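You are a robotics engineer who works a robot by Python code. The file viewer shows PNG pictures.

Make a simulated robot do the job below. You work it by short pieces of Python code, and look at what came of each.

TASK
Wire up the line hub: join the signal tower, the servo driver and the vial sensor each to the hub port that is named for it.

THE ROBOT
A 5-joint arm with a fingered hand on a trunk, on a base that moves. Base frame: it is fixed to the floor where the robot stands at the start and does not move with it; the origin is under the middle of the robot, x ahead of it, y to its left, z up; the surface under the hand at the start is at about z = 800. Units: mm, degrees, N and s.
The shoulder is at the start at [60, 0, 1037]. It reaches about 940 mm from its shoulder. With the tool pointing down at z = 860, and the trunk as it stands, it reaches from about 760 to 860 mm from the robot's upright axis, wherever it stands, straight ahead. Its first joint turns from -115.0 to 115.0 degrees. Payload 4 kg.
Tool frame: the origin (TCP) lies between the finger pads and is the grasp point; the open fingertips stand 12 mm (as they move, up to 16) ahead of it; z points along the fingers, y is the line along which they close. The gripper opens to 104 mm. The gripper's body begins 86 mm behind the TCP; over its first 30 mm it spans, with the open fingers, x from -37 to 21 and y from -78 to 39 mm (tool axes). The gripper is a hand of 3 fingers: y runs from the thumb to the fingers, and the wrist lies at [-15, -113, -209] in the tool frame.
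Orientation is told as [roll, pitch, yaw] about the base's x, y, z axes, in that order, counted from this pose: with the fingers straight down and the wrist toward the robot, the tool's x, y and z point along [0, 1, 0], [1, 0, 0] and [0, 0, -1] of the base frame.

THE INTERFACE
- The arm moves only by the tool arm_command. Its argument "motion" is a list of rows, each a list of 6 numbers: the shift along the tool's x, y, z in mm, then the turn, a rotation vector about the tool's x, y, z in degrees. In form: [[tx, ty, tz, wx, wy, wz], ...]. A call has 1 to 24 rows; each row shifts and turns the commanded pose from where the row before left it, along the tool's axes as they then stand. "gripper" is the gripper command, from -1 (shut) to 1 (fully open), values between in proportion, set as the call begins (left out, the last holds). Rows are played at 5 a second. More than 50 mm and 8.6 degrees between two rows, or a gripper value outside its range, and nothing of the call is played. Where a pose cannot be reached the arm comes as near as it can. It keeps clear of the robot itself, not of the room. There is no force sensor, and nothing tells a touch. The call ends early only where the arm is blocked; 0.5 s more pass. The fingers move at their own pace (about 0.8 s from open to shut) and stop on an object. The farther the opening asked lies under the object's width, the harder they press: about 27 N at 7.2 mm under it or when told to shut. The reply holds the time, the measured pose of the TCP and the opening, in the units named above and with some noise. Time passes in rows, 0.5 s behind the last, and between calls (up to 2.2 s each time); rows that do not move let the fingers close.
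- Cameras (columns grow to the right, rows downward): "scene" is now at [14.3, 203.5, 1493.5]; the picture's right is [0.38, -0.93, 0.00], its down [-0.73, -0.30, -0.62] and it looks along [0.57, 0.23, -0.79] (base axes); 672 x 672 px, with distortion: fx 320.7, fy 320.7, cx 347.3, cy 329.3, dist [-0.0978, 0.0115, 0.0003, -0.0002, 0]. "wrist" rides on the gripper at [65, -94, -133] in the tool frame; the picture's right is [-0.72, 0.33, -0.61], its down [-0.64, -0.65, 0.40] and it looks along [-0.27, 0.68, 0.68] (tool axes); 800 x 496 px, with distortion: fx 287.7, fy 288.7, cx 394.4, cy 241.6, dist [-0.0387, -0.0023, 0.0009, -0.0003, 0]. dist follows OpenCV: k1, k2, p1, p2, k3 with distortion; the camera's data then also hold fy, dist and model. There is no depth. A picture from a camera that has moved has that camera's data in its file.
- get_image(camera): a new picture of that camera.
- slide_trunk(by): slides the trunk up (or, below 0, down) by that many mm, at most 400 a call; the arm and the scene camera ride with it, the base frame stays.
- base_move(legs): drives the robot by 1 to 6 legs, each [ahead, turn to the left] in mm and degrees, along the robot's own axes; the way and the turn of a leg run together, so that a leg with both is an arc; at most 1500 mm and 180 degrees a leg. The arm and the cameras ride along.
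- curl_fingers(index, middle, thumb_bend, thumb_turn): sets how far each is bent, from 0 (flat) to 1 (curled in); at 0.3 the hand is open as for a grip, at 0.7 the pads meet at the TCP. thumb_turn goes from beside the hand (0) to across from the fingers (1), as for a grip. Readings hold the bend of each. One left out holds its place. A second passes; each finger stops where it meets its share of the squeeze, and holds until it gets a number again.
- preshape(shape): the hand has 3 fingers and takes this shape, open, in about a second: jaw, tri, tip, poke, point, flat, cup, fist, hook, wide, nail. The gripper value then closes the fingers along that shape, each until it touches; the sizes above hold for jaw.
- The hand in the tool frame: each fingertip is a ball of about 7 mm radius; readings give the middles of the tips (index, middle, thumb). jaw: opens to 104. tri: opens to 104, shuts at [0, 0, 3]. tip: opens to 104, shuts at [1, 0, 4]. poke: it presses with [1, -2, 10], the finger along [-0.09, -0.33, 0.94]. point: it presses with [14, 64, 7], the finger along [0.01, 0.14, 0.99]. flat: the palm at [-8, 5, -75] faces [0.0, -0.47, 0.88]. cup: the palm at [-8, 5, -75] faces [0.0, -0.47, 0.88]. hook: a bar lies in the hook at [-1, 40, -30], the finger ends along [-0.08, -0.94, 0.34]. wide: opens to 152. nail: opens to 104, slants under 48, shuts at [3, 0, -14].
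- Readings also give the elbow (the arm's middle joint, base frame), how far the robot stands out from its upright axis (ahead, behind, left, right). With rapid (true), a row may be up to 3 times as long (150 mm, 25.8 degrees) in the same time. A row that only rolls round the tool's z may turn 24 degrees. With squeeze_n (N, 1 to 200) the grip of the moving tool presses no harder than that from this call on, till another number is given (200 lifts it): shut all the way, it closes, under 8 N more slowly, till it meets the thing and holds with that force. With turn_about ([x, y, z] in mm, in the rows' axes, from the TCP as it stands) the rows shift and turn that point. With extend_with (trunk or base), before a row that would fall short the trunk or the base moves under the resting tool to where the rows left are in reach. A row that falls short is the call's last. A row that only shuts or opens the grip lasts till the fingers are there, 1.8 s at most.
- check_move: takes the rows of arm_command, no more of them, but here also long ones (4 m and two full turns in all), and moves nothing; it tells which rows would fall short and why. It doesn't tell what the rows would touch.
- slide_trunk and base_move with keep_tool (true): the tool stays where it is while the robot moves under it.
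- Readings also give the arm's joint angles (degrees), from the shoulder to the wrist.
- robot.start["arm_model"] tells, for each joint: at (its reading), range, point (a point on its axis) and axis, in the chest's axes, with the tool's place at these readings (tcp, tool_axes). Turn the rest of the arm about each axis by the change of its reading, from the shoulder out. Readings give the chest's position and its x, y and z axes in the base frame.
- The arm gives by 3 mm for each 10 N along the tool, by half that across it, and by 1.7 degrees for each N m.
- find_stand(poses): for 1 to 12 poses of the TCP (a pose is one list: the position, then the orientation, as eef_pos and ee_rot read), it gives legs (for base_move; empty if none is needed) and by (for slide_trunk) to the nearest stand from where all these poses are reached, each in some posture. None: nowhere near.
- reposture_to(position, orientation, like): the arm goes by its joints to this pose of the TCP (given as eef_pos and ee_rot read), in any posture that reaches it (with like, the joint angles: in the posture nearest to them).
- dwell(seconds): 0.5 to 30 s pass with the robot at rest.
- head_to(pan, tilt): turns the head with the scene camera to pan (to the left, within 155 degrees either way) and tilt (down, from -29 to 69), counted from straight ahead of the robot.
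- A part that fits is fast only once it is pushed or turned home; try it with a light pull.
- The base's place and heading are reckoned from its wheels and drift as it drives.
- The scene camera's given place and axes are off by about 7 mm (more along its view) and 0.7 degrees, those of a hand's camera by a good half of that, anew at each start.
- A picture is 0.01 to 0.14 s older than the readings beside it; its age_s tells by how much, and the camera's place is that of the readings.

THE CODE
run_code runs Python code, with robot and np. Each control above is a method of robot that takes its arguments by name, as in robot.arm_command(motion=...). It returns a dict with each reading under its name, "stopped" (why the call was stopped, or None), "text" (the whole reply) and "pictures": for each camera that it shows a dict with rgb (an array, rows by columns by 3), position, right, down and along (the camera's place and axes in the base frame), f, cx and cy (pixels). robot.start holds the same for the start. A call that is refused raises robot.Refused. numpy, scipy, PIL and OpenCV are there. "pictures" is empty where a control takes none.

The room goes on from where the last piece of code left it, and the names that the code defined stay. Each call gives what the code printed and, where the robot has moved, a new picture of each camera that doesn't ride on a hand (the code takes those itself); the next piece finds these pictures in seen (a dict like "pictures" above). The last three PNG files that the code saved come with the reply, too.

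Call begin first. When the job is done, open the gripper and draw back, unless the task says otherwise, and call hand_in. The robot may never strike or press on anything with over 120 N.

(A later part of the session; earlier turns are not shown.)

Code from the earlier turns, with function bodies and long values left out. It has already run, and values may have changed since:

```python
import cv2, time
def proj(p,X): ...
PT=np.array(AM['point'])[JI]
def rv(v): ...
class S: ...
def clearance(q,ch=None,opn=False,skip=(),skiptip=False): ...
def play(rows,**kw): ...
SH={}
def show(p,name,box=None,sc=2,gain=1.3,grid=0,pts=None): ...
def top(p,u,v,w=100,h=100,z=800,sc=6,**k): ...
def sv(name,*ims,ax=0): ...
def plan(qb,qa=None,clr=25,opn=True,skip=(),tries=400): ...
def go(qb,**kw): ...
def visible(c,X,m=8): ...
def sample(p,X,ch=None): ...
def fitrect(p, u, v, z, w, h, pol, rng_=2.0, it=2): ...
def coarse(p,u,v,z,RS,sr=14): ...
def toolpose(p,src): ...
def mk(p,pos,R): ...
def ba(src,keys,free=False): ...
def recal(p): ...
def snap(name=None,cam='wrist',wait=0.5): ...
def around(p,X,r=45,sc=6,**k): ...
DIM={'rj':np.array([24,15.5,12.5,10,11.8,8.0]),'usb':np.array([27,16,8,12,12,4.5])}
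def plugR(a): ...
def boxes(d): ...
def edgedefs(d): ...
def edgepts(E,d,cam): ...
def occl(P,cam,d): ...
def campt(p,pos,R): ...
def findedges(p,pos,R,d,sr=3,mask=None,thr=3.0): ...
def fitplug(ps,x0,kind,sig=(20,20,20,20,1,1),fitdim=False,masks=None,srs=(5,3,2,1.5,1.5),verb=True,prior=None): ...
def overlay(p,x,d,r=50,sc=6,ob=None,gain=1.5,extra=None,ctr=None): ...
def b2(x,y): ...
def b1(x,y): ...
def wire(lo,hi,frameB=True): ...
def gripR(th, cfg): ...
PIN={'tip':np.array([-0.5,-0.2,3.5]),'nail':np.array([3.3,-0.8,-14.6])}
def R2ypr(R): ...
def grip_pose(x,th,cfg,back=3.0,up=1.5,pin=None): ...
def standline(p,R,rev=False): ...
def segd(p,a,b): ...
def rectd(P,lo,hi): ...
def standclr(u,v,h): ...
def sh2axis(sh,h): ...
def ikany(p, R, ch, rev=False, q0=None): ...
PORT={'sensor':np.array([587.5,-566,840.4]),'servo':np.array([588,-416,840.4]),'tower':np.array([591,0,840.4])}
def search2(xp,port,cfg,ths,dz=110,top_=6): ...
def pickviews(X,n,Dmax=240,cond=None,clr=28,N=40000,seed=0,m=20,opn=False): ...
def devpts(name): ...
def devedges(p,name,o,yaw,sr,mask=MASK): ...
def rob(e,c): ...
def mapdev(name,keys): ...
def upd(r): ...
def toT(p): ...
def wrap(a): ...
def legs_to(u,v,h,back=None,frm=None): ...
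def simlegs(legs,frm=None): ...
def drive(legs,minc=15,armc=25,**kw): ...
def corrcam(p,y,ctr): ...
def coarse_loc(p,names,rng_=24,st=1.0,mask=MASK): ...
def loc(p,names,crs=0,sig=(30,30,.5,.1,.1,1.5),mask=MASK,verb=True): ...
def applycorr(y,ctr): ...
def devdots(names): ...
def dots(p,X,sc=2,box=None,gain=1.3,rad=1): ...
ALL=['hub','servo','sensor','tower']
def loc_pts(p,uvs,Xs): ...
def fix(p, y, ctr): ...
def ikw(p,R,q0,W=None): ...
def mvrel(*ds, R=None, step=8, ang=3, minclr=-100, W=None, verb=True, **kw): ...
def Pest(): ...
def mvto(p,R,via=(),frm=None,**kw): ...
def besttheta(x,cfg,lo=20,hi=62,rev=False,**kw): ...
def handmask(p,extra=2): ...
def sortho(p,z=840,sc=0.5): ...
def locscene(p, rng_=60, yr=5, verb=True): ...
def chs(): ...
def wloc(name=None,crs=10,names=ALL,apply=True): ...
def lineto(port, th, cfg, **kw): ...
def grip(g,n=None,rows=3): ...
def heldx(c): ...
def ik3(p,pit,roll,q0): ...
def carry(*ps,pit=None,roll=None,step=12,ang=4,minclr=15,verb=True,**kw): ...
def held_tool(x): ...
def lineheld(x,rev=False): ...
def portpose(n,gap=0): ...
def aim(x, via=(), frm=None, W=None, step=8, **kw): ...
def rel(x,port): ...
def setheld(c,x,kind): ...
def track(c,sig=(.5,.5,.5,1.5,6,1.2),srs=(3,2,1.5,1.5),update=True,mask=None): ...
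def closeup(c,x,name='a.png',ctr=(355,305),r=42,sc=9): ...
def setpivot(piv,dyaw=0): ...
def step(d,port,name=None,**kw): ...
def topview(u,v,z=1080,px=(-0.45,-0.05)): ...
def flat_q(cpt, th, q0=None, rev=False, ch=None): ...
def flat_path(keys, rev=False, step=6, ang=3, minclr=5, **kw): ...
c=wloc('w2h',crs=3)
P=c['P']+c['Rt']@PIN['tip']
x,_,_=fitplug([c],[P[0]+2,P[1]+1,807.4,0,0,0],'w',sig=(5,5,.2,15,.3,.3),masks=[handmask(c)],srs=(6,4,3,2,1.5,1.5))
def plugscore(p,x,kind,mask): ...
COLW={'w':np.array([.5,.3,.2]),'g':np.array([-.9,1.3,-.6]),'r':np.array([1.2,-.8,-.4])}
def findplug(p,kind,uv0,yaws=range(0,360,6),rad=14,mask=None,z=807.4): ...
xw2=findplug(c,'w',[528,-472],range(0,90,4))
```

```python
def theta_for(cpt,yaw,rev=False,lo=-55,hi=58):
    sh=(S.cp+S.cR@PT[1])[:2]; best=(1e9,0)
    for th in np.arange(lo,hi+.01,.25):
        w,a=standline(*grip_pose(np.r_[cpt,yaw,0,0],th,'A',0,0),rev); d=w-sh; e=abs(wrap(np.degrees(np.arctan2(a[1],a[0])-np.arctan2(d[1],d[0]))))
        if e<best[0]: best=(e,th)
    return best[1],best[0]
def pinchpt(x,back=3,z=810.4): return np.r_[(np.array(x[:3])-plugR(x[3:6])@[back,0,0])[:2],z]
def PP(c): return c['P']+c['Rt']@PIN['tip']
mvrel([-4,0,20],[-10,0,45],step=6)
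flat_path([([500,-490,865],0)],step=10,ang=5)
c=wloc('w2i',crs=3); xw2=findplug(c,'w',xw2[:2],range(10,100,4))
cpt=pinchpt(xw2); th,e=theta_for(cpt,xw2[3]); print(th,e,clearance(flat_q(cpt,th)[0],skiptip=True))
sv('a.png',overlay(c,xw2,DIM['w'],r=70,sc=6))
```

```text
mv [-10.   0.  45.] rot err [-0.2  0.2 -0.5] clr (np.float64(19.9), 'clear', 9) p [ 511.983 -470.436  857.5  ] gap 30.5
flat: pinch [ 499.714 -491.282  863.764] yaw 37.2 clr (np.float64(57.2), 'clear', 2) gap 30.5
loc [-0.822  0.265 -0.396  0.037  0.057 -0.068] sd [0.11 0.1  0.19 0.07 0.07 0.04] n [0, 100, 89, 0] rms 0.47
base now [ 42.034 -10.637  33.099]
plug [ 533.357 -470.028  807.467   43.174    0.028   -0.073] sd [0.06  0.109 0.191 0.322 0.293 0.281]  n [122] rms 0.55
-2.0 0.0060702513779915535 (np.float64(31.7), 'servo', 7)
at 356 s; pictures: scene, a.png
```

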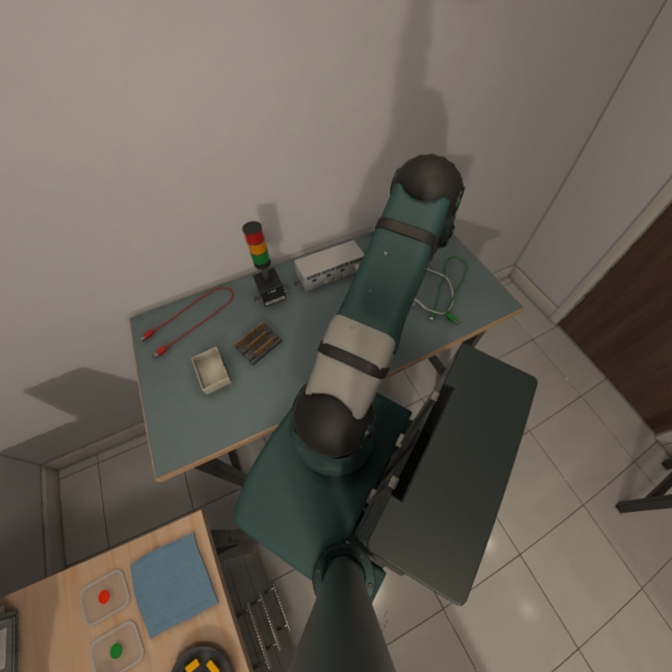

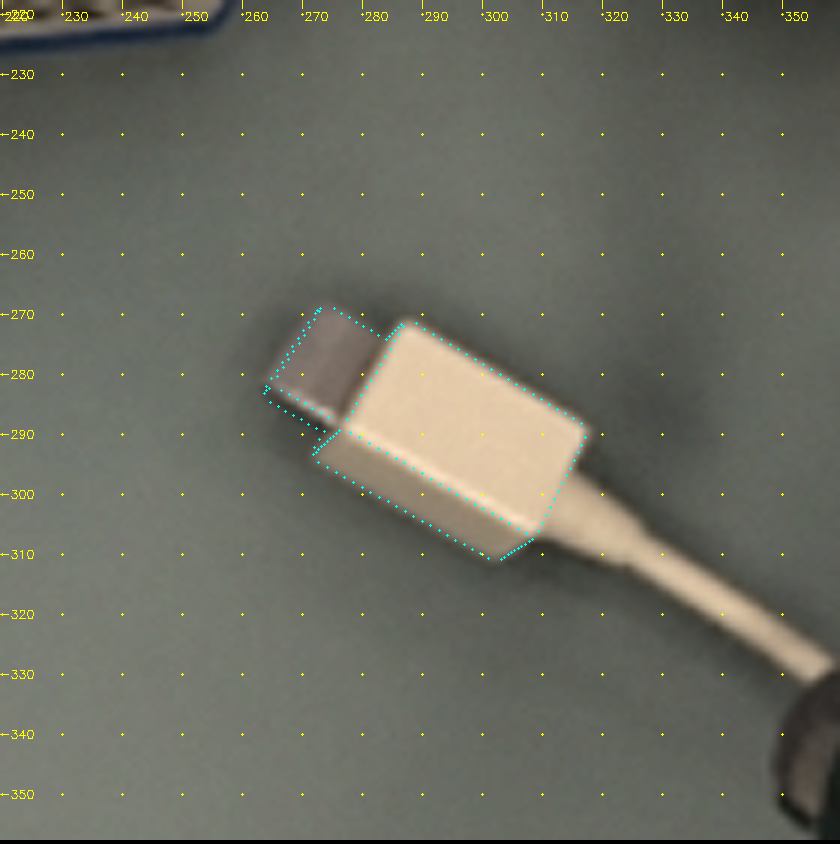

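```python
def descend(cpt,th,rev=False,names=ALL,tol=0.7):
    cpt=np.array(cpt,float)
    flat_path([(cpt+[0,0,35],th),(cpt+[0,0,16],th)],rev=rev,step=10,ang=5)
    c=wloc(crs=2,names=names) if names else snap(); e=cpt-PP(c); print('at hover',e)
    mvrel(e+[0,0,2],step=4,verb=False)
    c=wloc(crs=2,names=names) if names else snap(); e=cpt-PP(c); print('near',e)
    mvrel(e,step=2,verb=False)
    c=wloc(crs=2,names=names) if names else snap(); print('down',cpt-PP(c)); return c
c=descend(cpt,th)
im0=overlay(c,xw2,DIM['w'],r=50,sc=5)
grip(-1,7,rows=8); c=wloc(crs=2)
x,_,_=fitplug([c],xw2,'w',sig=(3,3,.3,8,1,1),masks=[handmask(c)],srs=(4,3,2,1.5,1.5)); im1=overlay(c,x,DIM['w'],r=50,sc=5)
flat_path([([533,-458,810.6],48)],step=3,ang=2.5)
c=wloc('w2j',crs=3); P=PP(c); print(P)
x,_,_=fitplug([c],[P[0]+3,P[1]+1,807.6,-3,0,0],'w',sig=(5,5,.5,15,3,2),masks=[handmask(c)],srs=(6,4,3,2,1.5,1.5))
sv('a.png',im0,im1,overlay(c,x,DIM['w'],r=50,sc=5),ax=1)
```

```text
flat: pinch [ 531.234 -471.372  826.776] yaw 43.2 clr (np.float64(35.4), 'sensor', 6) gap 30.5
loc [-0.038 -0.418 -0.029 -0.044  0.025 -0.112] sd [0.14 0.12 0.26 0.08 0.08 0.12] n [0, 100, 1, 0] rms 0.37
base now [ 42.895 -10.098  32.987]
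at hover [ -0.195  -0.836 -16.637]
loc [ 0.663  0.542  0.145 -0.052  0.019  0.018] sd [0.14 0.12 0.22 0.08 0.08 0.12] n [0, 100, 0, 0] rms 0.37
base now [43.41  -9.712 33.005]
near [ 0.118 -0.626 -1.653]
loc [-0.209 -0.485 -0.308 -0.059  0.044 -0.014] sd [0.13 0.11 0.21 0.08 0.08 0.12] n [0, 100, 0, 0] rms 0.33
base now [ 43.317 -10.075  32.991]
down [0.051 0.086 0.2  ]
grip -1 7 gap 13.8 [[-0.1, 13.1, 3.7], [-7.7, -2.5, -58.3], [0.3, -11.8, 3.0]] None
loc [-0.032 -0.012 -0.286 -0.051  0.031 -0.008] sd [0.14 0.12 0.22 0.08 0.08 0.12] n [0, 100, 0, 0] rms 0.32
base now [ 43.353 -10.015  32.982]
plug [ 534.344 -470.87   807.69    43.437    1.028   -0.73 ] sd [0.101 0.234 0.283 0.629 0.803 0.844]  n [97] rms 0.63
flat: pinch [ 533.905 -458.775  811.465] yaw -5.7 clr (np.float64(13.2), 'clear', 3) gap 10.5
loc [-0.196  0.467  0.17   0.041  0.062  0.175] sd [0.11 0.06 0.12 0.05 0.07 0.05] n [0, 100, 98, 0] rms 0.35
base now [ 41.791 -11.041  33.157]
[ 534.114 -457.802  811.455]
plug [ 538.324 -458.315  808.416    5.437  -14.168   -2.06 ] sd [0.244 0.336 0.456 0.797 1.062 1.194]  n [87] rms 0.9
at 373 s; pictures: scene, a.png
```

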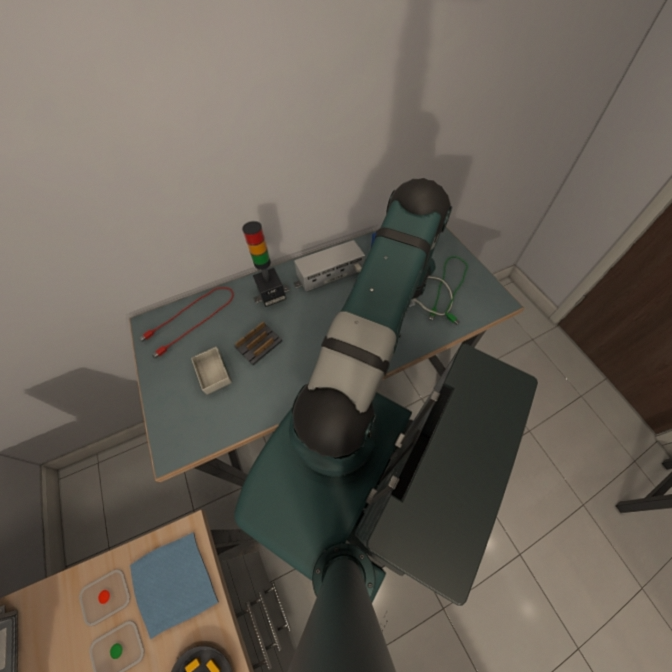

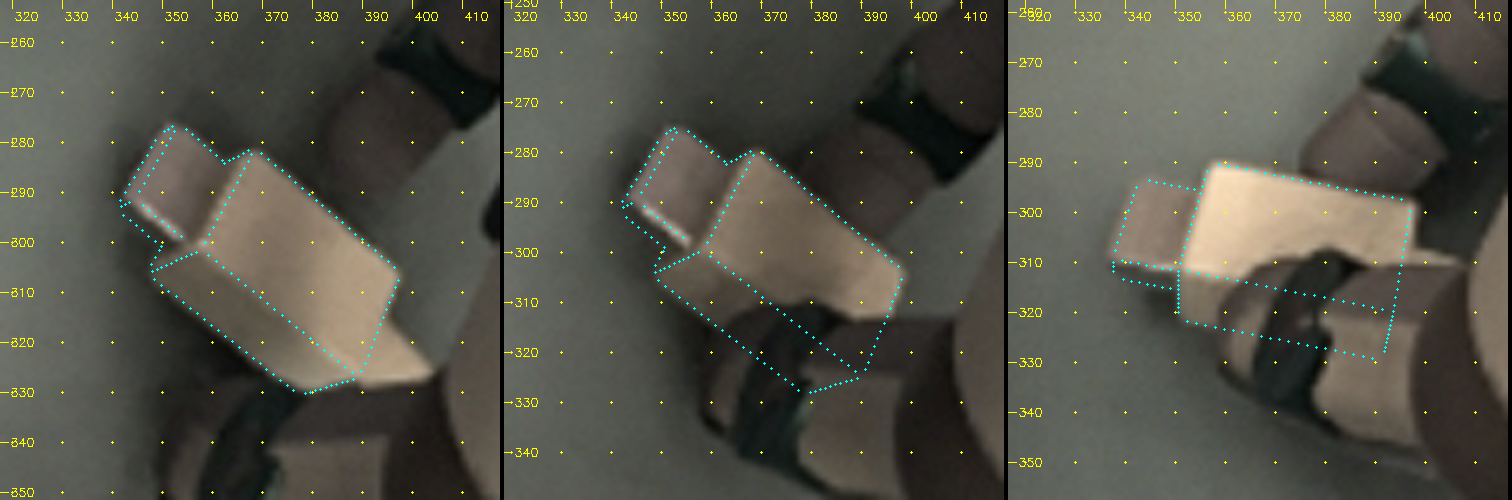

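```python
flat_path([([535,-470,820],42),([543,-520,822],38),([546,-560,818],36),([546,-562,811],36)],step=6,ang=2.5)
grip(-0.35,rows=5)
mvrel([-3,0,20],[-45,10,50],step=6)
c=wloc('w2k',crs=3); xw2=findplug(c,'w',[548,-560],range(-40,60,4))
cpt=pinchpt(xw2); print(theta_for(cpt,xw2[3]))
sv('a.png',overlay(c,xw2,DIM['w'],r=70,sc=5)); show(c,'b.png');
```

```text
flat: pinch [ 545.738 -562.88   811.052] yaw -3.1 clr (np.float64(17.5), 'clear', 3) gap 11.4
grip -0.35 None gap 34.5 [[0.4, 24.9, 4.0], [-8.7, -4.3, -47.2], [0.0, -24.6, 2.2]] None
mv [-45.  10.  50.] rot err [-0.7  1.1 -1.4] clr (np.float64(31.1), 'table', 6) p [ 497.171 -550.817  864.8  ] gap 34.5
loc [ 0.895 -0.051 -0.506 -0.016  0.051 -0.039] sd [0.09 0.15 0.18 0.08 0.08 0.07] n [0, 25, 106, 0] rms 0.35
base now [ 43.055 -10.78   33.118]
plug [ 549.203 -560.863  807.422   -2.91     0.192   -0.083] sd [0.1   0.111 0.193 0.369 0.277 0.286]  n [140] rms 0.54
(np.float64(35.75), np.float64(0.0079773393325695))
at 383 s; pictures: scene, a.png, b.png
```

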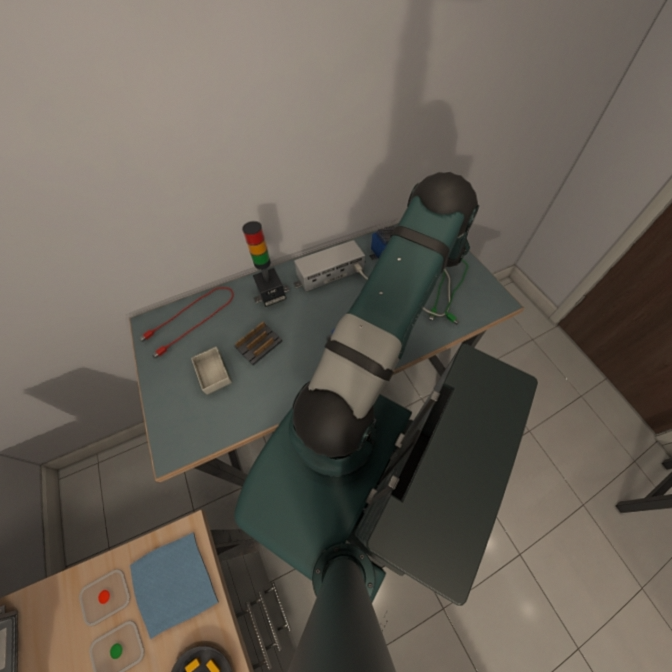

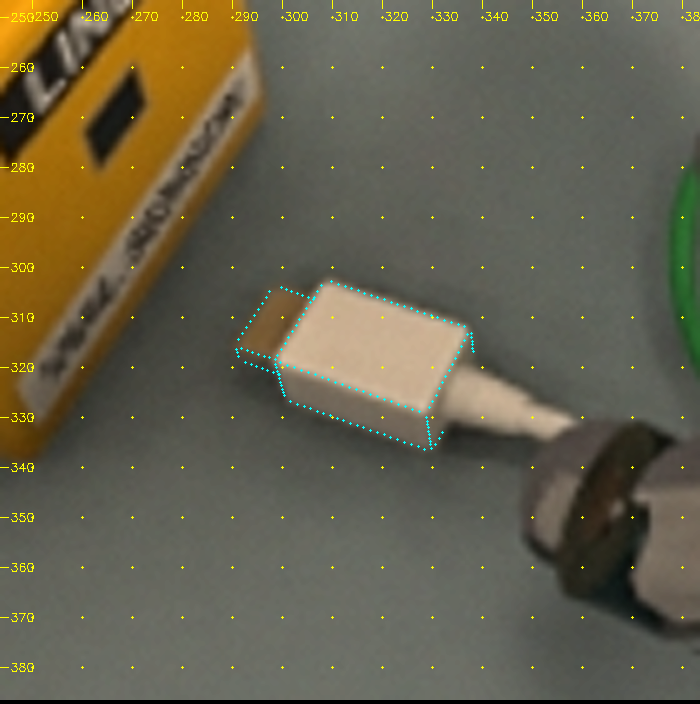

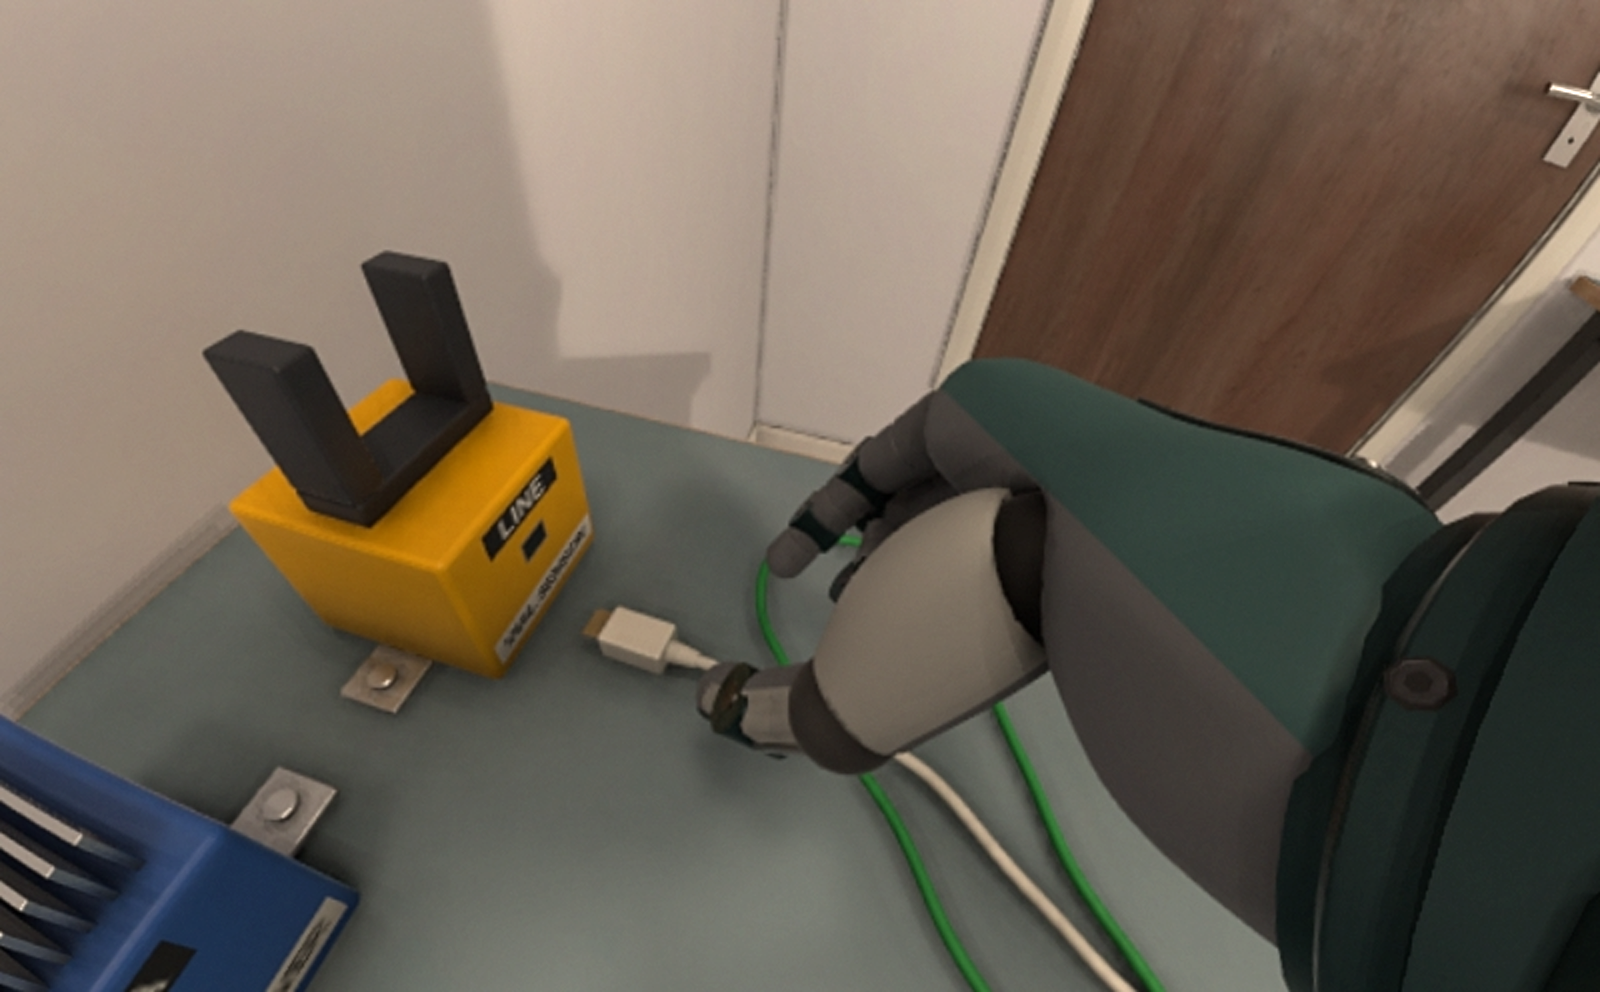

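```python
drive([[-70,0]],armc=20)
c=wloc(crs=8); th,e=theta_for(cpt,xw2[3]); print(th,e)
cpt=pinchpt(xw2,back=2.5,z=809.7)
grip(-0.42,rows=3)
c=descend(cpt,th); S.th=th;S.cfg='A'
im0=overlay(c,xw2,DIM['w'],r=50,sc=5)
grip(-1,6,rows=8); grip(-1,32,rows=4); c=wloc('w2l',crs=2)
x,_,_=fitplug([c],xw2,'w',sig=(3,3,.15,8,.3,.3),masks=[handmask(c)],srs=(4,3,2,1.5,1.5)); im1=overlay(c,x,DIM['w'],r=50,sc=5)
setheld(c,x,'w')
mvrel([-2,0,12],[-25,0,50],step=5)
c=wloc(crs=2); SIG=(.5,.5,.5,0.8,6,1.0); x=track(c,sig=SIG)
sv('a.png',im0,im1,overlay(c,x,DIM['w'],r=50,sc=5),ax=1); print(lineheld(portpose('servo',5)))
```

```text
legs [[-70.0, 0.0]] base clr 105 arm clr (np.float64(53.5), 'table', 0)
stopped None base [-14.554 -47.584  33.072] want [-15.573 -49.026  33.118]
loc [-1.426 -0.734 -0.599 -0.02   0.087  0.012] sd [0.19 0.35 0.22 0.08 0.08 0.11] n [0, 10, 106, 0] rms 0.29
base now [-14.894 -47.329  33.084]
44.5 0.033077215865461085
grip -0.42 None gap 31.4 [[0.5, 22.0, 3.7], [-8.7, -4.3, -47.2], [0.1, -22.7, 2.8]] None
flat: pinch [ 546.157 -561.069  826.414] yaw -2.8 clr (np.float64(36.8), 'table', 6) gap 32.0
loc [-0.146 -0.135 -0.039 -0.006  0.032 -0.033] sd [0.24 0.22 0.31 0.09 0.08 0.17] n [0, 0, 105, 0] rms 0.32
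base now [-14.827 -47.199  33.051]
at hover [  0.64    0.161 -16.112]
loc [ 0.107 -0.65  -0.267 -0.032  0.068  0.056] sd [0.08 0.11 0.12 0.09 0.08 0.1 ] n [0, 9, 106, 0] rms 0.29
base now [-15.219 -48.395  33.107]
near [-0.152 -0.306 -1.335]
loc [ 0.52  -0.02   0.12  -0.006  0.089 -0.04 ] sd [0.08 0.13 0.12 0.09 0.08 0.12] n [0, 6, 105, 0] rms 0.29
base now [-14.339 -48.023  33.067]
down [ 0.233  0.716 -0.126]
grip -1 6 gap 13.9 [[1.1, 11.4, 4.0], [-9.3, -2.1, -58.7], [-0.8, -15.3, 1.3]] None
grip -1 32 gap 10.4 [[0.7, 9.8, 4.4], [-8.5, -2.7, -57.8], [0.3, -14.0, 1.6]] None
loc [-0.011  0.016  0.145  0.002  0.074  0.002] sd [0.08 0.13 0.12 0.09 0.08 0.12] n [0, 6, 105, 0] rms 0.29
base now [-14.366 -48.023  33.068]
plug [ 549.417 -560.034  807.445   -0.413    0.337   -0.123] sd [0.088 0.125 0.145 0.448 0.287 0.294]  n [78] rms 0.67
held [-0.097 -1.765  7.191] rel to nominal [ 2.327  0.137 -0.068] pinch in plug [-2.505  0.432  3.402]
mv [-25.   0.  50.] rot err [-0.4  0.6 -1. ] clr (np.float64(24.5), 'table', 6) p [ 517.76  -560.243  861.5  ] gap 10.4
loc [-0.149 -0.197  0.269 -0.013  0.015  0.034] sd [0.12 0.21 0.18 0.09 0.08 0.12] n [0, 9, 106, 0] rms 0.32
base now [-14.818 -48.535  33.102]
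held x [ 524.27 -559.69  856.53   -1.73    1.75   -0.59] change [ 0.14 -0.09  0.32 -0.29  0.95  0.01] pivot -0.9 off prior [ 0.2 -0.1  0.4 -0.3  0.1 -0. ]
(np.float64(88.56178499497908), np.float64(451.60685981848843), array([59.37 , -0.168]), np.float64(85.16812409467235))
at 400 s; pictures: scene, a.png
```

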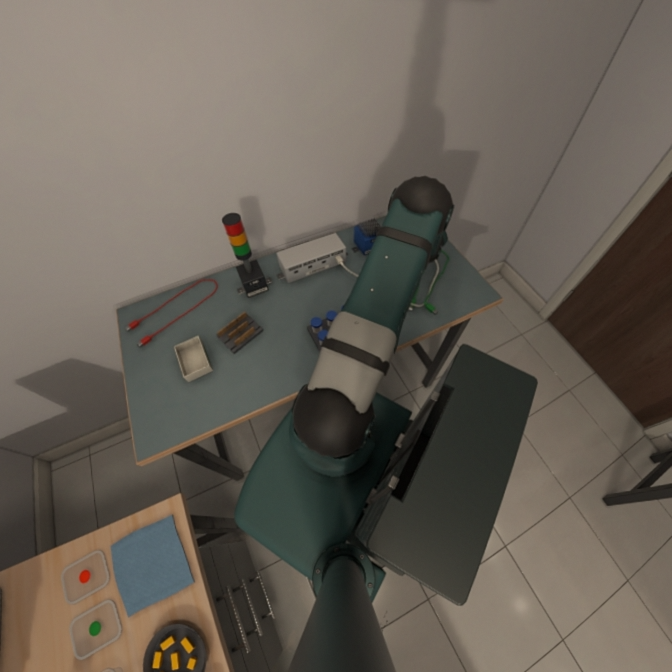

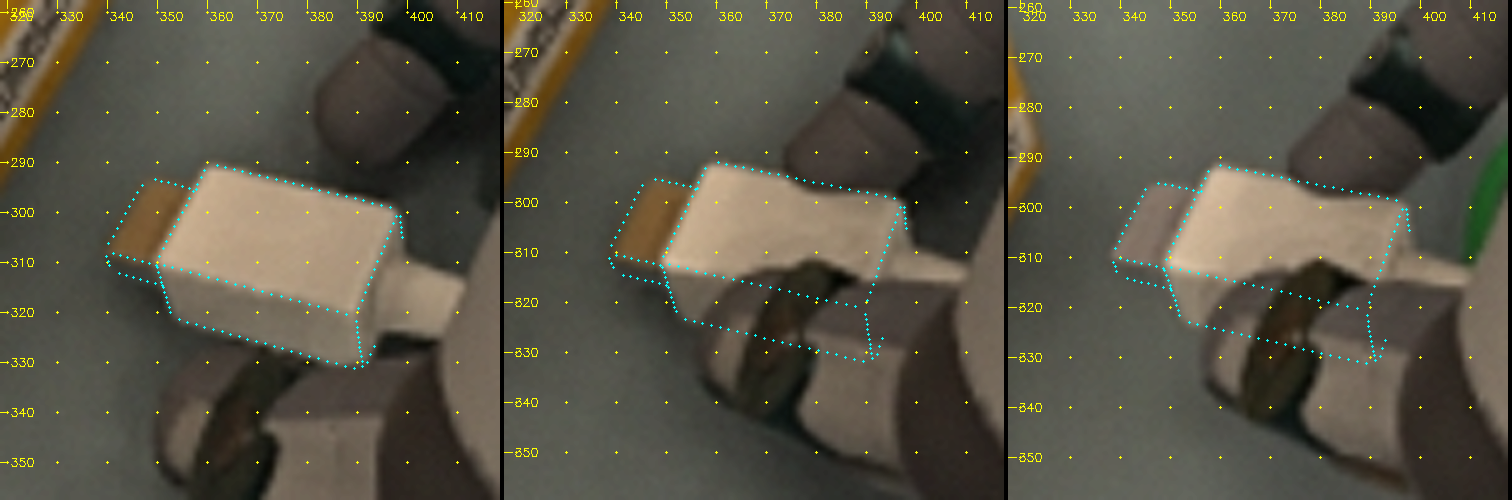

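```python
S.pit=S.q[1:4].sum(); S.roll=S.q[4]
carry([500,-520,885]); drive([[45,0]],armc=15); carry([500,-470,885]); drive([[45,0]],armc=15)
c=wloc(crs=6); x=track(c,sig=SIG); print(lineheld(portpose('servo',5)))
aim(portpose('servo',28),via=[[540,-430,862]],minclr=6,frm=c)
c=wloc('w2m',crs=2); x=track(c,sig=SIG); rel(x,'servo'); closeup(c,x,ctr=(350,305),r=55,sc=7)
```

```text
carry p [ 501.475 -519.482  884.8  ] q [ 83.5  53.6  98.2 -27.3  57.8] clr (np.float64(73.9), 'table', 6) gap 10.4
legs [[45.0, 0.0]] base clr 109 arm clr (np.float64(52.1), 'servo', 0)
stopped None base [ 21.572 -25.709  33.177] want [ 22.936 -24.041  33.102]
carry p [ 498.121 -469.929  886.1  ] q [ 84.7  49.4 108.5 -33.4  57.7] clr (np.float64(79.3), 'clear', 2) gap 10.4
legs [[45.0, 0.0]] base clr 86 arm clr (np.float64(43.8), 'servo', 0)
stopped None base [58.927 -0.253 33.171] want [58.876 -1.092 33.177]
loc [ 0.757  0.85   0.238 -0.056  0.     0.023] sd [0.18 0.14 0.29 0.08 0.08 0.06] n [0, 99, 43, 0] rms 0.46
base now [59.968 -0.247 33.182]
held x [ 543.65 -443.29  880.09   -1.99    1.67   -0.74] change [ 0.19 -0.14 -0.24  0.01  0.08 -0.15] pivot -1.1 off prior [ 0.4 -0.2  0.1 -0.3 -0.  -0.2]
(np.float64(-1.5856502861880764), np.float64(451.3664119581768), array([58.641, -1.115]), np.float64(86.11499179664753))
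aim misfit (roll,pitch,yaw) [-0.5  0.6 -1.2] q [ 83.   54.9 108.7 -39.4  58.8]
mv [  6.077  23.153 -39.826] rot err [0. 0. 0.] clr (np.float64(25.8), 'clear', 2) p [ 545.138 -421.495  844.8  ] gap 10.4
loc [-0.683 -0.096  0.227 -0.057  0.063 -0.079] sd [0.2  0.18 0.29 0.09 0.08 0.07] n [0, 100, 51, 0] rms 0.47
base now [59.867  0.325 33.103]
held x [ 550.02 -420.21  840.52   -0.01   -0.26   -0.31] change [-0.17  0.25  0.3   0.87 -0.96  0.17] pivot -0.2 off prior [ 0.2  0.   0.4  0.6 -0.1  0. ]
nose(8mm) to port [-19.77   0.11   0.48] ypr [-0.4 -0.3 -0.3]
at 408 s; pictures: scene, a.png
```

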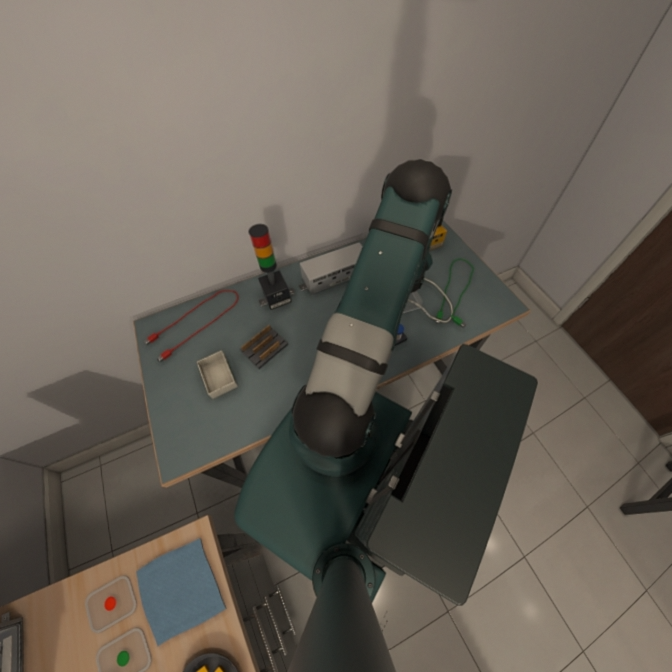

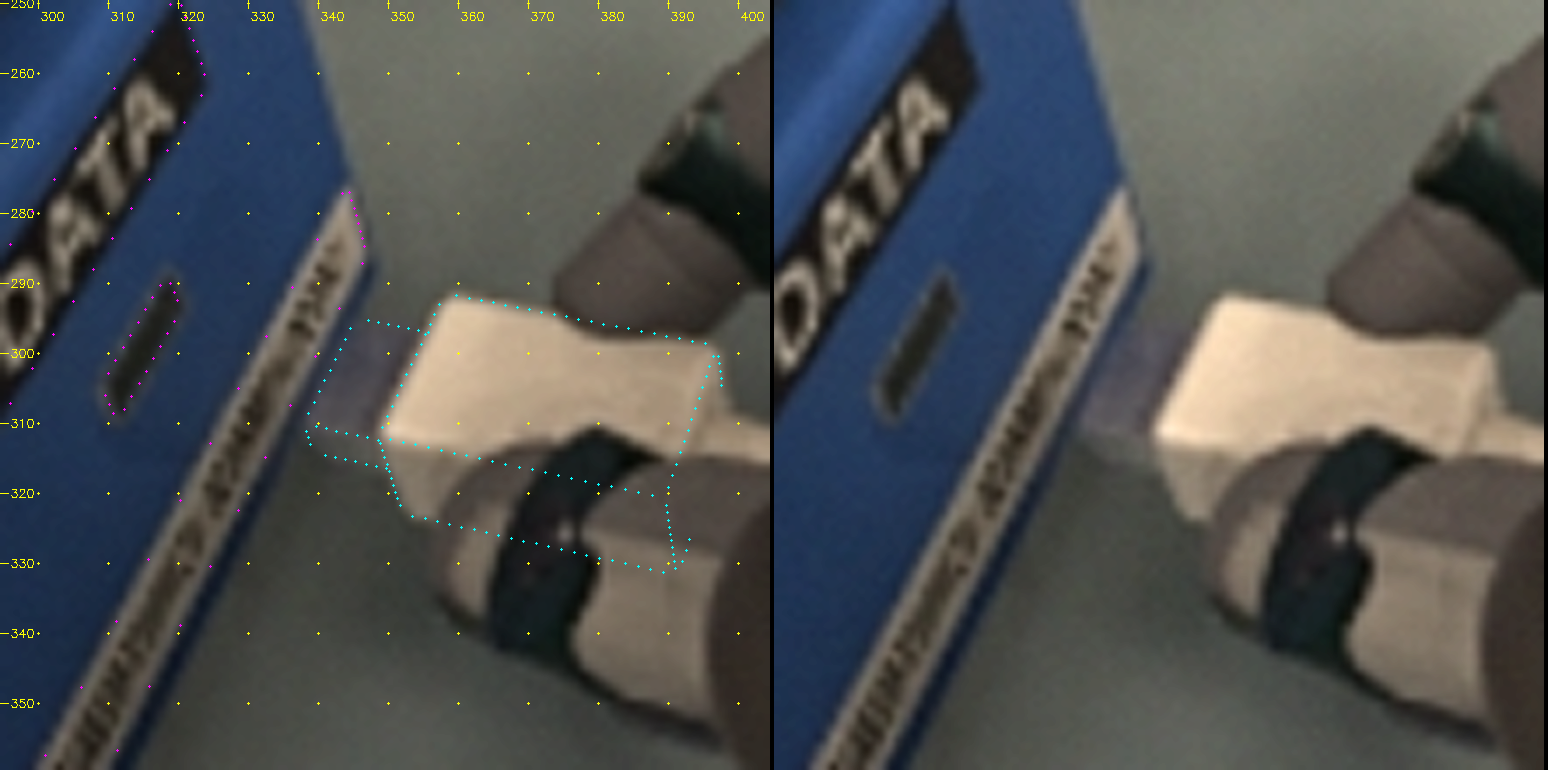

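```python
aim(portpose('servo',13),frm=c,step=4)
c=wloc(crs=2); x=track(c,sig=SIG); t=rel(x,'servo'); ims=[show(c,None,(313,263,397,347),sc=6,gain=2.2)]
c,x=step([-2.8-t[0],-t[1],-t[2]],'servo'); t=rel(x,'servo'); ims.append(show(c,None,(313,263,397,347),sc=6,gain=2.2))
c,x=step([3.5,-t[1]*.7,-t[2]*.7],'servo'); ims.append(show(c,None,(313,263,397,347),sc=6,gain=2.2))
sv('b.png',*ims,ax=1)
```

```text
aim misfit (roll,pitch,yaw) [ 0.2 -0.2  0.4] q [ 81.9  55.6 106.2 -37.   59.1]
mv [14.799 -0.42  -0.47 ] rot err [-0. -0. -0.] clr (np.float64(26.0), 'clear', 2) p [ 558.84  -423.487  843.3  ] gap 10.4
loc [ 0.468  0.76   0.029 -0.026  0.031  0.027] sd [0.19 0.19 0.32 0.09 0.08 0.07] n [0, 89, 42, 0] rms 0.45
base now [60.133  0.847 33.13 ]
held x [ 564.83 -420.62  839.46   -0.07    1.55    0.04] change [-0.08 -0.06 -0.05 -0.95  1.97  0.19] pivot -2.0 off prior [ 0.2 -0.   0.4 -0.3  0.   0.1]
nose(8mm) to port [-4.97 -0.41 -1.24] ypr [-0.4  1.5  0. ]
TCP [-30.25  -1.26   5.55] tips [[0.7, 9.8, 4.4], [0.3, -14.0, 1.6]]
held x [ 565.51 -419.94  840.9     0.53    0.68   -0.25] change [ 0.11 -0.02  0.02  0.52 -0.8  -0.34] pivot -1.4 off prior [ 0.3 -0.1  0.4  0.2 -0.2 -0.2]
nose(8mm) to port [-4.28  0.49  0.52] ypr [ 0.2  0.7 -0.2]
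nose(8mm) to port [-4.28  0.49  0.52] ypr [ 0.2  0.7 -0.2]
TCP [-26.68  -1.83   5.23] tips [[0.7, 9.8, 4.4], [0.3, -14.0, 1.6]]
held x [ 569.09 -420.57  840.56    0.46   -0.88    0.13] change [ 0.01 -0.08 -0.03 -0.22 -1.54  0.29] pivot 0.3 off prior [ 0.2 -0.1  0.3 -0.  -0.   0.2]
nose(8mm) to port [-0.71 -0.2   0.74] ypr [ 0.1 -0.9  0.1]
at 412 s; pictures: scene, b.png
```

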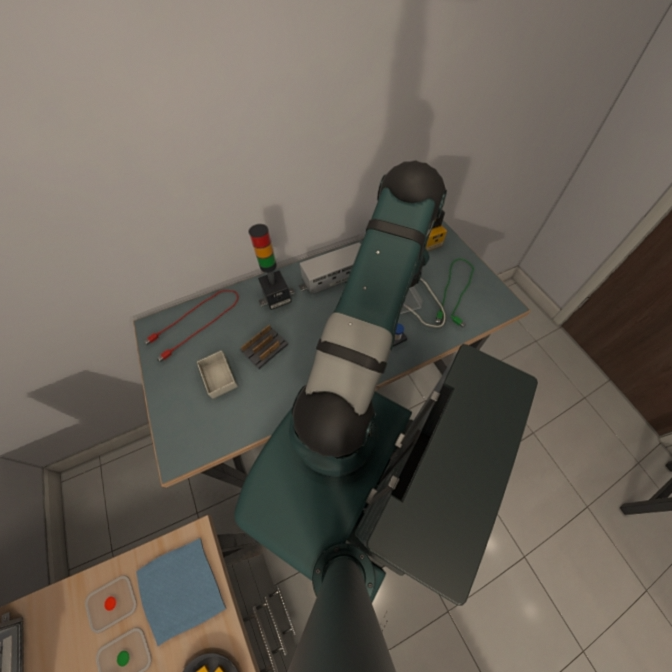

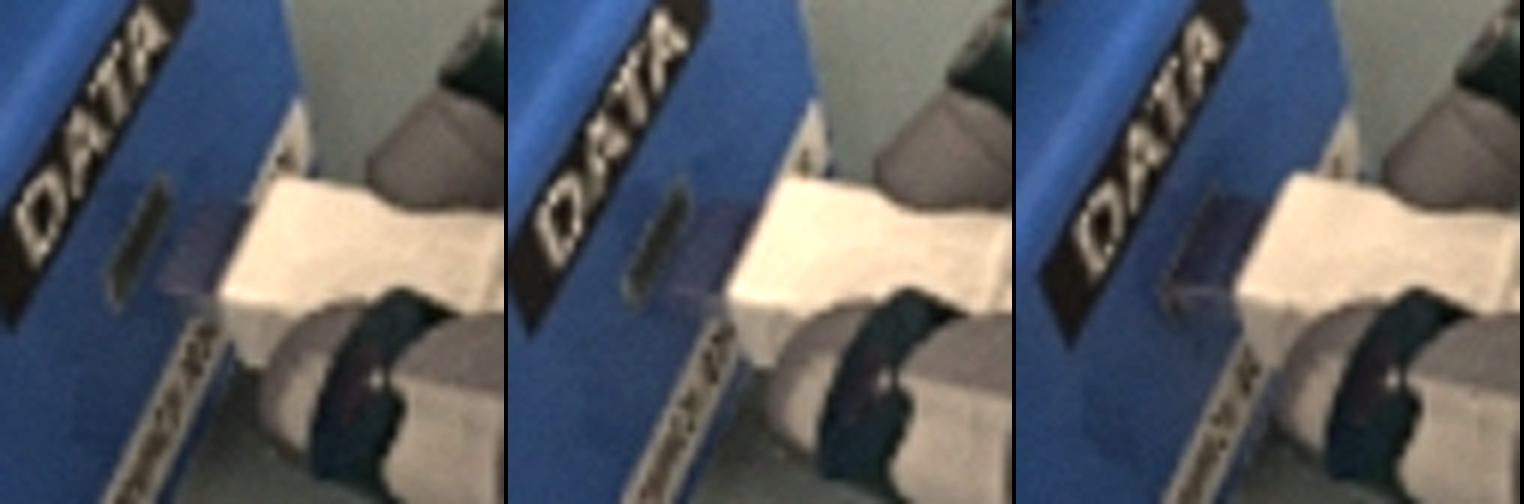

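```python
SIG=(1.5,1,.5,1.0,6,1.0); ims=[]
c,x=step([3.0,0.1,-0.4],'servo'); ims.append(show(c,None,(313,263,397,347),sc=6,gain=2.2)); t=rel(x,'servo')
if t[0]>0.6:
    c,x=step([3.5,0,0],'servo'); ims.append(show(c,None,(313,263,397,347),sc=6,gain=2.2))
    c,x=step([3.5,0,0],'servo'); ims.append(show(c,None,(313,263,397,347),sc=6,gain=2.2))
sv('b.png',*ims,ax=1)
```

```text
TCP [-23.79  -1.84   5.62] tips [[0.7, 9.8, 4.4], [0.3, -14.0, 1.6]]
held x [ 571.47 -420.6   840.81    0.52    1.66    0.13] change [-0.52 -0.04 -0.15 -0.02  2.66 -0.12] pivot -2.1 off prior [-0.2 -0.2  0.3 -0.1  0.3 -0. ]
nose(8mm) to port [ 1.66 -0.22  0.07] ypr [0.2 1.7 0.1]
nose(8mm) to port [ 1.66 -0.22  0.07] ypr [0.2 1.7 0.1]
TCP [-22.5   -1.62   6.46] tips [[0.7, 9.8, 4.4], [0.3, -14.0, 1.6]]
held x [ 572.15 -420.33  841.71    0.56    1.53    0.2 ] change [-0.61  0.04  0.04 -0.02 -0.05 -0.03] pivot -2.4 off prior [-0.8 -0.1  0.3 -0.1 -0.1 -0.1]
nose(8mm) to port [2.35 0.07 1.02] ypr [0.2 1.5 0.2]
TCP [-20.47  -2.29   6.86] tips [[1.1, 11.3, 3.8], [-0.4, -11.9, 2.0]]
held x [ 573.46 -420.94  842.01    2.29   -3.34   -0.52] change [-0.72  0.04 -0.1   1.68 -4.84 -0.85] pivot 2.2 off prior [-1.8 -0.1  0.   1.6 -0.3 -0.7]
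nose(8mm) to port [3.62 0.07 3.07] ypr [ 1.9 -3.3 -0.5]
at 416 s; pictures: scene, b.png
```

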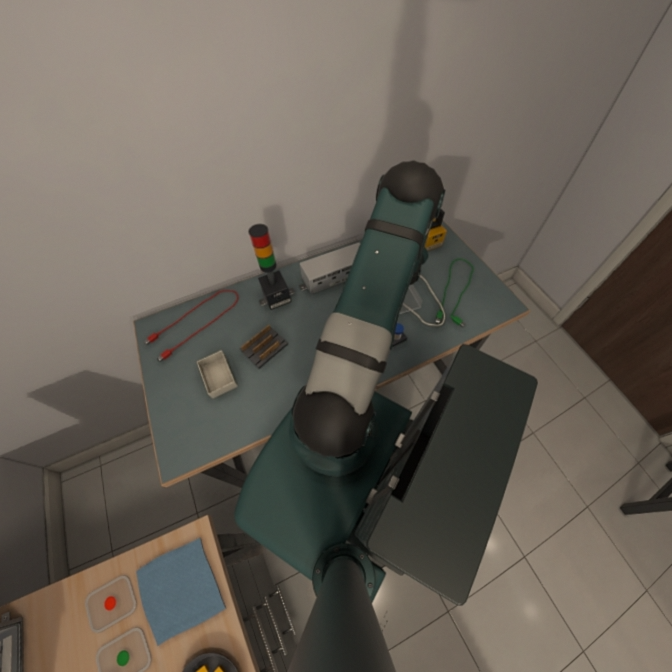

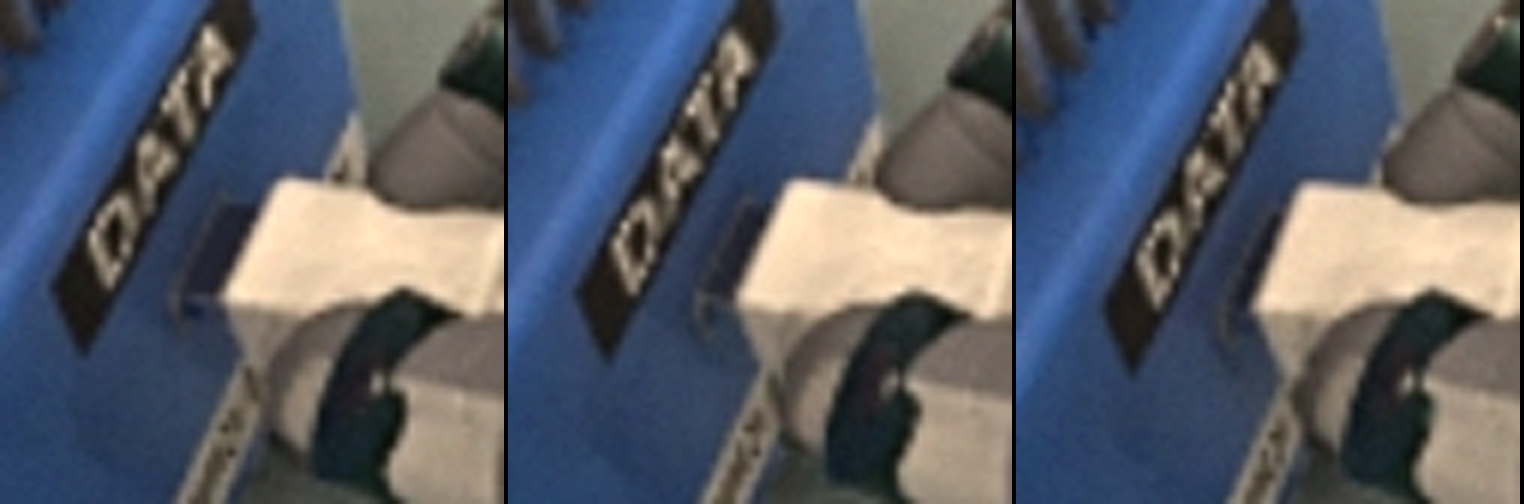

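```python
NOSE={'w':8.4,'r':10.8,'g':10.8}
def step(d,port,name=None,**kw):
    mvrel(rv([0,0,.36])@np.array(d,float),step=kw.pop('step',1.5),verb=False,**kw)
    p=snap(); c,y,ctr=loc(p,ALL,verb=False,sig=(3,3,.5,.1,.1,.3)); S.c=c
    if name: SH[name]=c
    print('TCP',(c['P']-PORT[port]).round(2),'tips',c['tips'][[0,2]].tolist())
    gap=PORT[port][0]-heldx(c)[0]-12.7; DIM[S.kind][3]=np.clip(gap-1,1.4,NOSE[S.kind])
    x=track(c,sig=SIG); DIM[S.kind][3]=NOSE[S.kind]; t=rel(x,port); print('   body gap',round(8-t[0],2)); return c,x
ims=[]
c,x=step([0,0.5,-2.0],'servo'); ims.append(show(c,None,(313,263,397,347),sc=6,gain=2.2))
c,x=step([2.5,0,-0.8],'servo'); ims.append(show(c,None,(313,263,397,347),sc=6,gain=2.2))
sv('b.png',*ims,ax=1)
```

```text
TCP [-19.57  -1.41   5.18] tips [[1.1, 11.3, 3.8], [0.2, -13.2, 2.1]]
held x [ 575.09 -420.77  840.43    0.95    1.59   -0.08] change [ 0.73 -0.7   0.1  -1.41  4.94  0.58] pivot -1.7 off prior [-0.8 -0.8  0.3  0.2  0.7 -0.3]
nose(8mm) to port [ 5.28 -0.25 -0.28] ypr [ 0.6  1.6 -0.1]
   body gap 2.72
TCP [-17.21  -1.14   5.19] tips [[1.1, 11.3, 3.8], [0.2, -13.2, 2.1]]
held x [ 577.56 -420.5   840.64    1.6    -1.05   -0.05] change [ 0.09 -0.02  0.18  0.57 -2.38 -0.06] pivot -0.1 off prior [-0.8 -0.8  0.4  0.8 -0.  -0.3]
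nose(8mm) to port [7.76 0.23 0.88] ypr [ 1.2 -1.1 -0. ]
   body gap 0.24
at 419 s; pictures: scene, b.png
```

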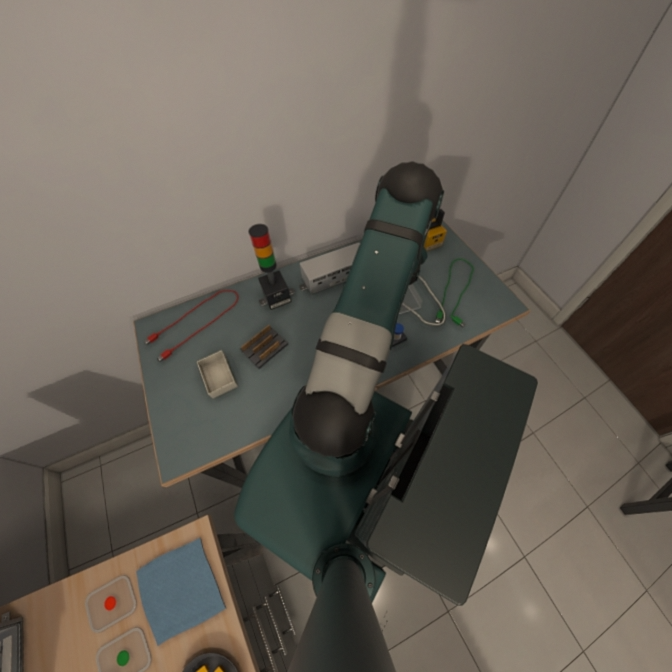

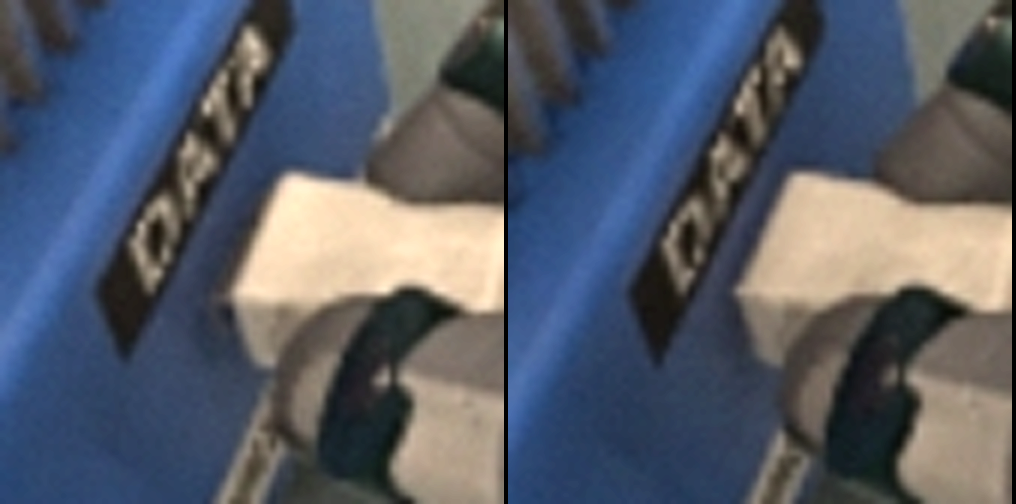

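```python
c,x=step([2.0,0,-0.6],'servo')
c,x=step([-5.8,-0.3,3.2],'servo')
c,x=step([-2.0,0,0.5],'servo'); im1=show(c,None,(313,263,397,347),sc=6,gain=2.2)
c,x=step([4.0,0,-1.3],'servo')
c,x=step([-1.8,0,0.8],'servo')
grip(-0.45,rows=4)
mvrel([-6,0,14],[-40,0,45],step=6)
c=wloc('w2n',crs=3)
def checkin(c,port,kind):
    DIM[kind][3]=1.4; xx,_,_=fitplug([c],portpose(port),kind,sig=(3,.3,.3,2,2,1),masks=[handmask(c)],srs=(2,1.5,1.5),verb=False); DIM[kind][3]=NOSE[kind]; t=rel(xx,port); print(port,'body gap',round(8-t[0],2)); return xx
xx=checkin(c,'servo','w')
sv('a.png',im1,around(c,xx[:3],r=42,sc=6,gain=1.8),ax=1); show(c,'b.png');
```

```text
TCP [-16.53  -1.18   4.35] tips [[1.1, 11.3, 3.8], [1.1, -13.5, 1.5]]
held x [ 578.07 -420.61  839.82    1.19   -2.05    0.47] change [-0.16 -0.09  0.02 -0.45 -1.06  0.36] pivot 0.8 off prior [-1.1 -0.9  0.4  0.3 -0.2  0.1]
nose(8mm) to port [ 8.26 -0.02  0.42] ypr [ 0.8 -2.1  0.5]
   body gap -0.26
TCP [-17.99  -1.11   5.24] tips [[1.1, 11.3, 3.8], [1.1, -13.5, 1.5]]
held x [ 577.99 -420.47  840.42    1.1    -0.63    0.9 ] change [ 1.38  0.09 -0.28 -0.07  1.3   0.64] pivot 0.1 off prior [ 0.4 -0.8  0.1  0.3  0.3  0.7]
nose(8mm) to port [8.19 0.08 0.51] ypr [ 0.7 -0.6  0.9]
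   body gap -0.19
TCP [-18.36  -1.42   4.98] tips [[1.1, 11.3, 3.8], [1.9, -14.9, 2.5]]
held x [ 578.12 -420.57  840.29    0.78   -0.46    0.51] change [ 0.51  0.21  0.14 -0.3   0.12 -0.38] pivot -0.5 off prior [ 0.9 -0.6  0.3 -0.  -0.1  0.3]
nose(8mm) to port [ 8.33 -0.14  0.32] ypr [ 0.4 -0.5  0.5]
   body gap -0.33
TCP [-17.51  -1.58   4.33] tips [[1.1, 11.3, 3.8], [0.2, -12.9, 2.9]]
held x [ 578.32 -420.92  839.49    1.15   -1.5     0.99] change [-0.66 -0.2  -0.17  0.35 -0.96  0.43] pivot 0.3 off prior [ 0.2 -0.8  0.1  0.3 -0.3  0.8]
nose(8mm) to port [ 8.52 -0.36 -0.11] ypr [ 0.8 -1.5  1. ]
   body gap -0.52
TCP [-17.83  -1.35   4.74] tips [[1.1, 11.3, 3.8], [0.2, -12.9, 2.9]]
held x [ 578.1  -420.76  839.85    1.24   -1.45    0.85] change [ 0.1  -0.06 -0.05  0.12  0.04 -0.12] pivot 0.5 off prior [ 0.3 -0.9  0.   0.4 -0.   0.7]
nose(8mm) to port [ 8.3  -0.16  0.23] ypr [ 0.9 -1.4  0.9]
   body gap -0.3
grip -0.45 None gap 29.3 [[0.0, 21.9, 3.5], [-8.6, -3.7, -48.4], [0.1, -23.0, 2.9]] None
mv [-40.   0.  45.] rot err [-0.8  1.  -1.8] clr (np.float64(34.0), 'servo', 6) p [ 533.314 -421.521  889.4  ] gap 29.3
loc [ 0.263 -0.11  -0.17  -0.041  0.021 -0.001] sd [0.25 0.22 0.38 0.09 0.09 0.09] n [0, 72, 23, 0] rms 0.51
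base now [59.624  0.81  33.13 ]
nose(8mm) to port [7.93 0.52 1.17] ypr [ 1.1 -2.6  1.5]
servo body gap 0.07
at 430 s; pictures: scene, a.png, b.png
```

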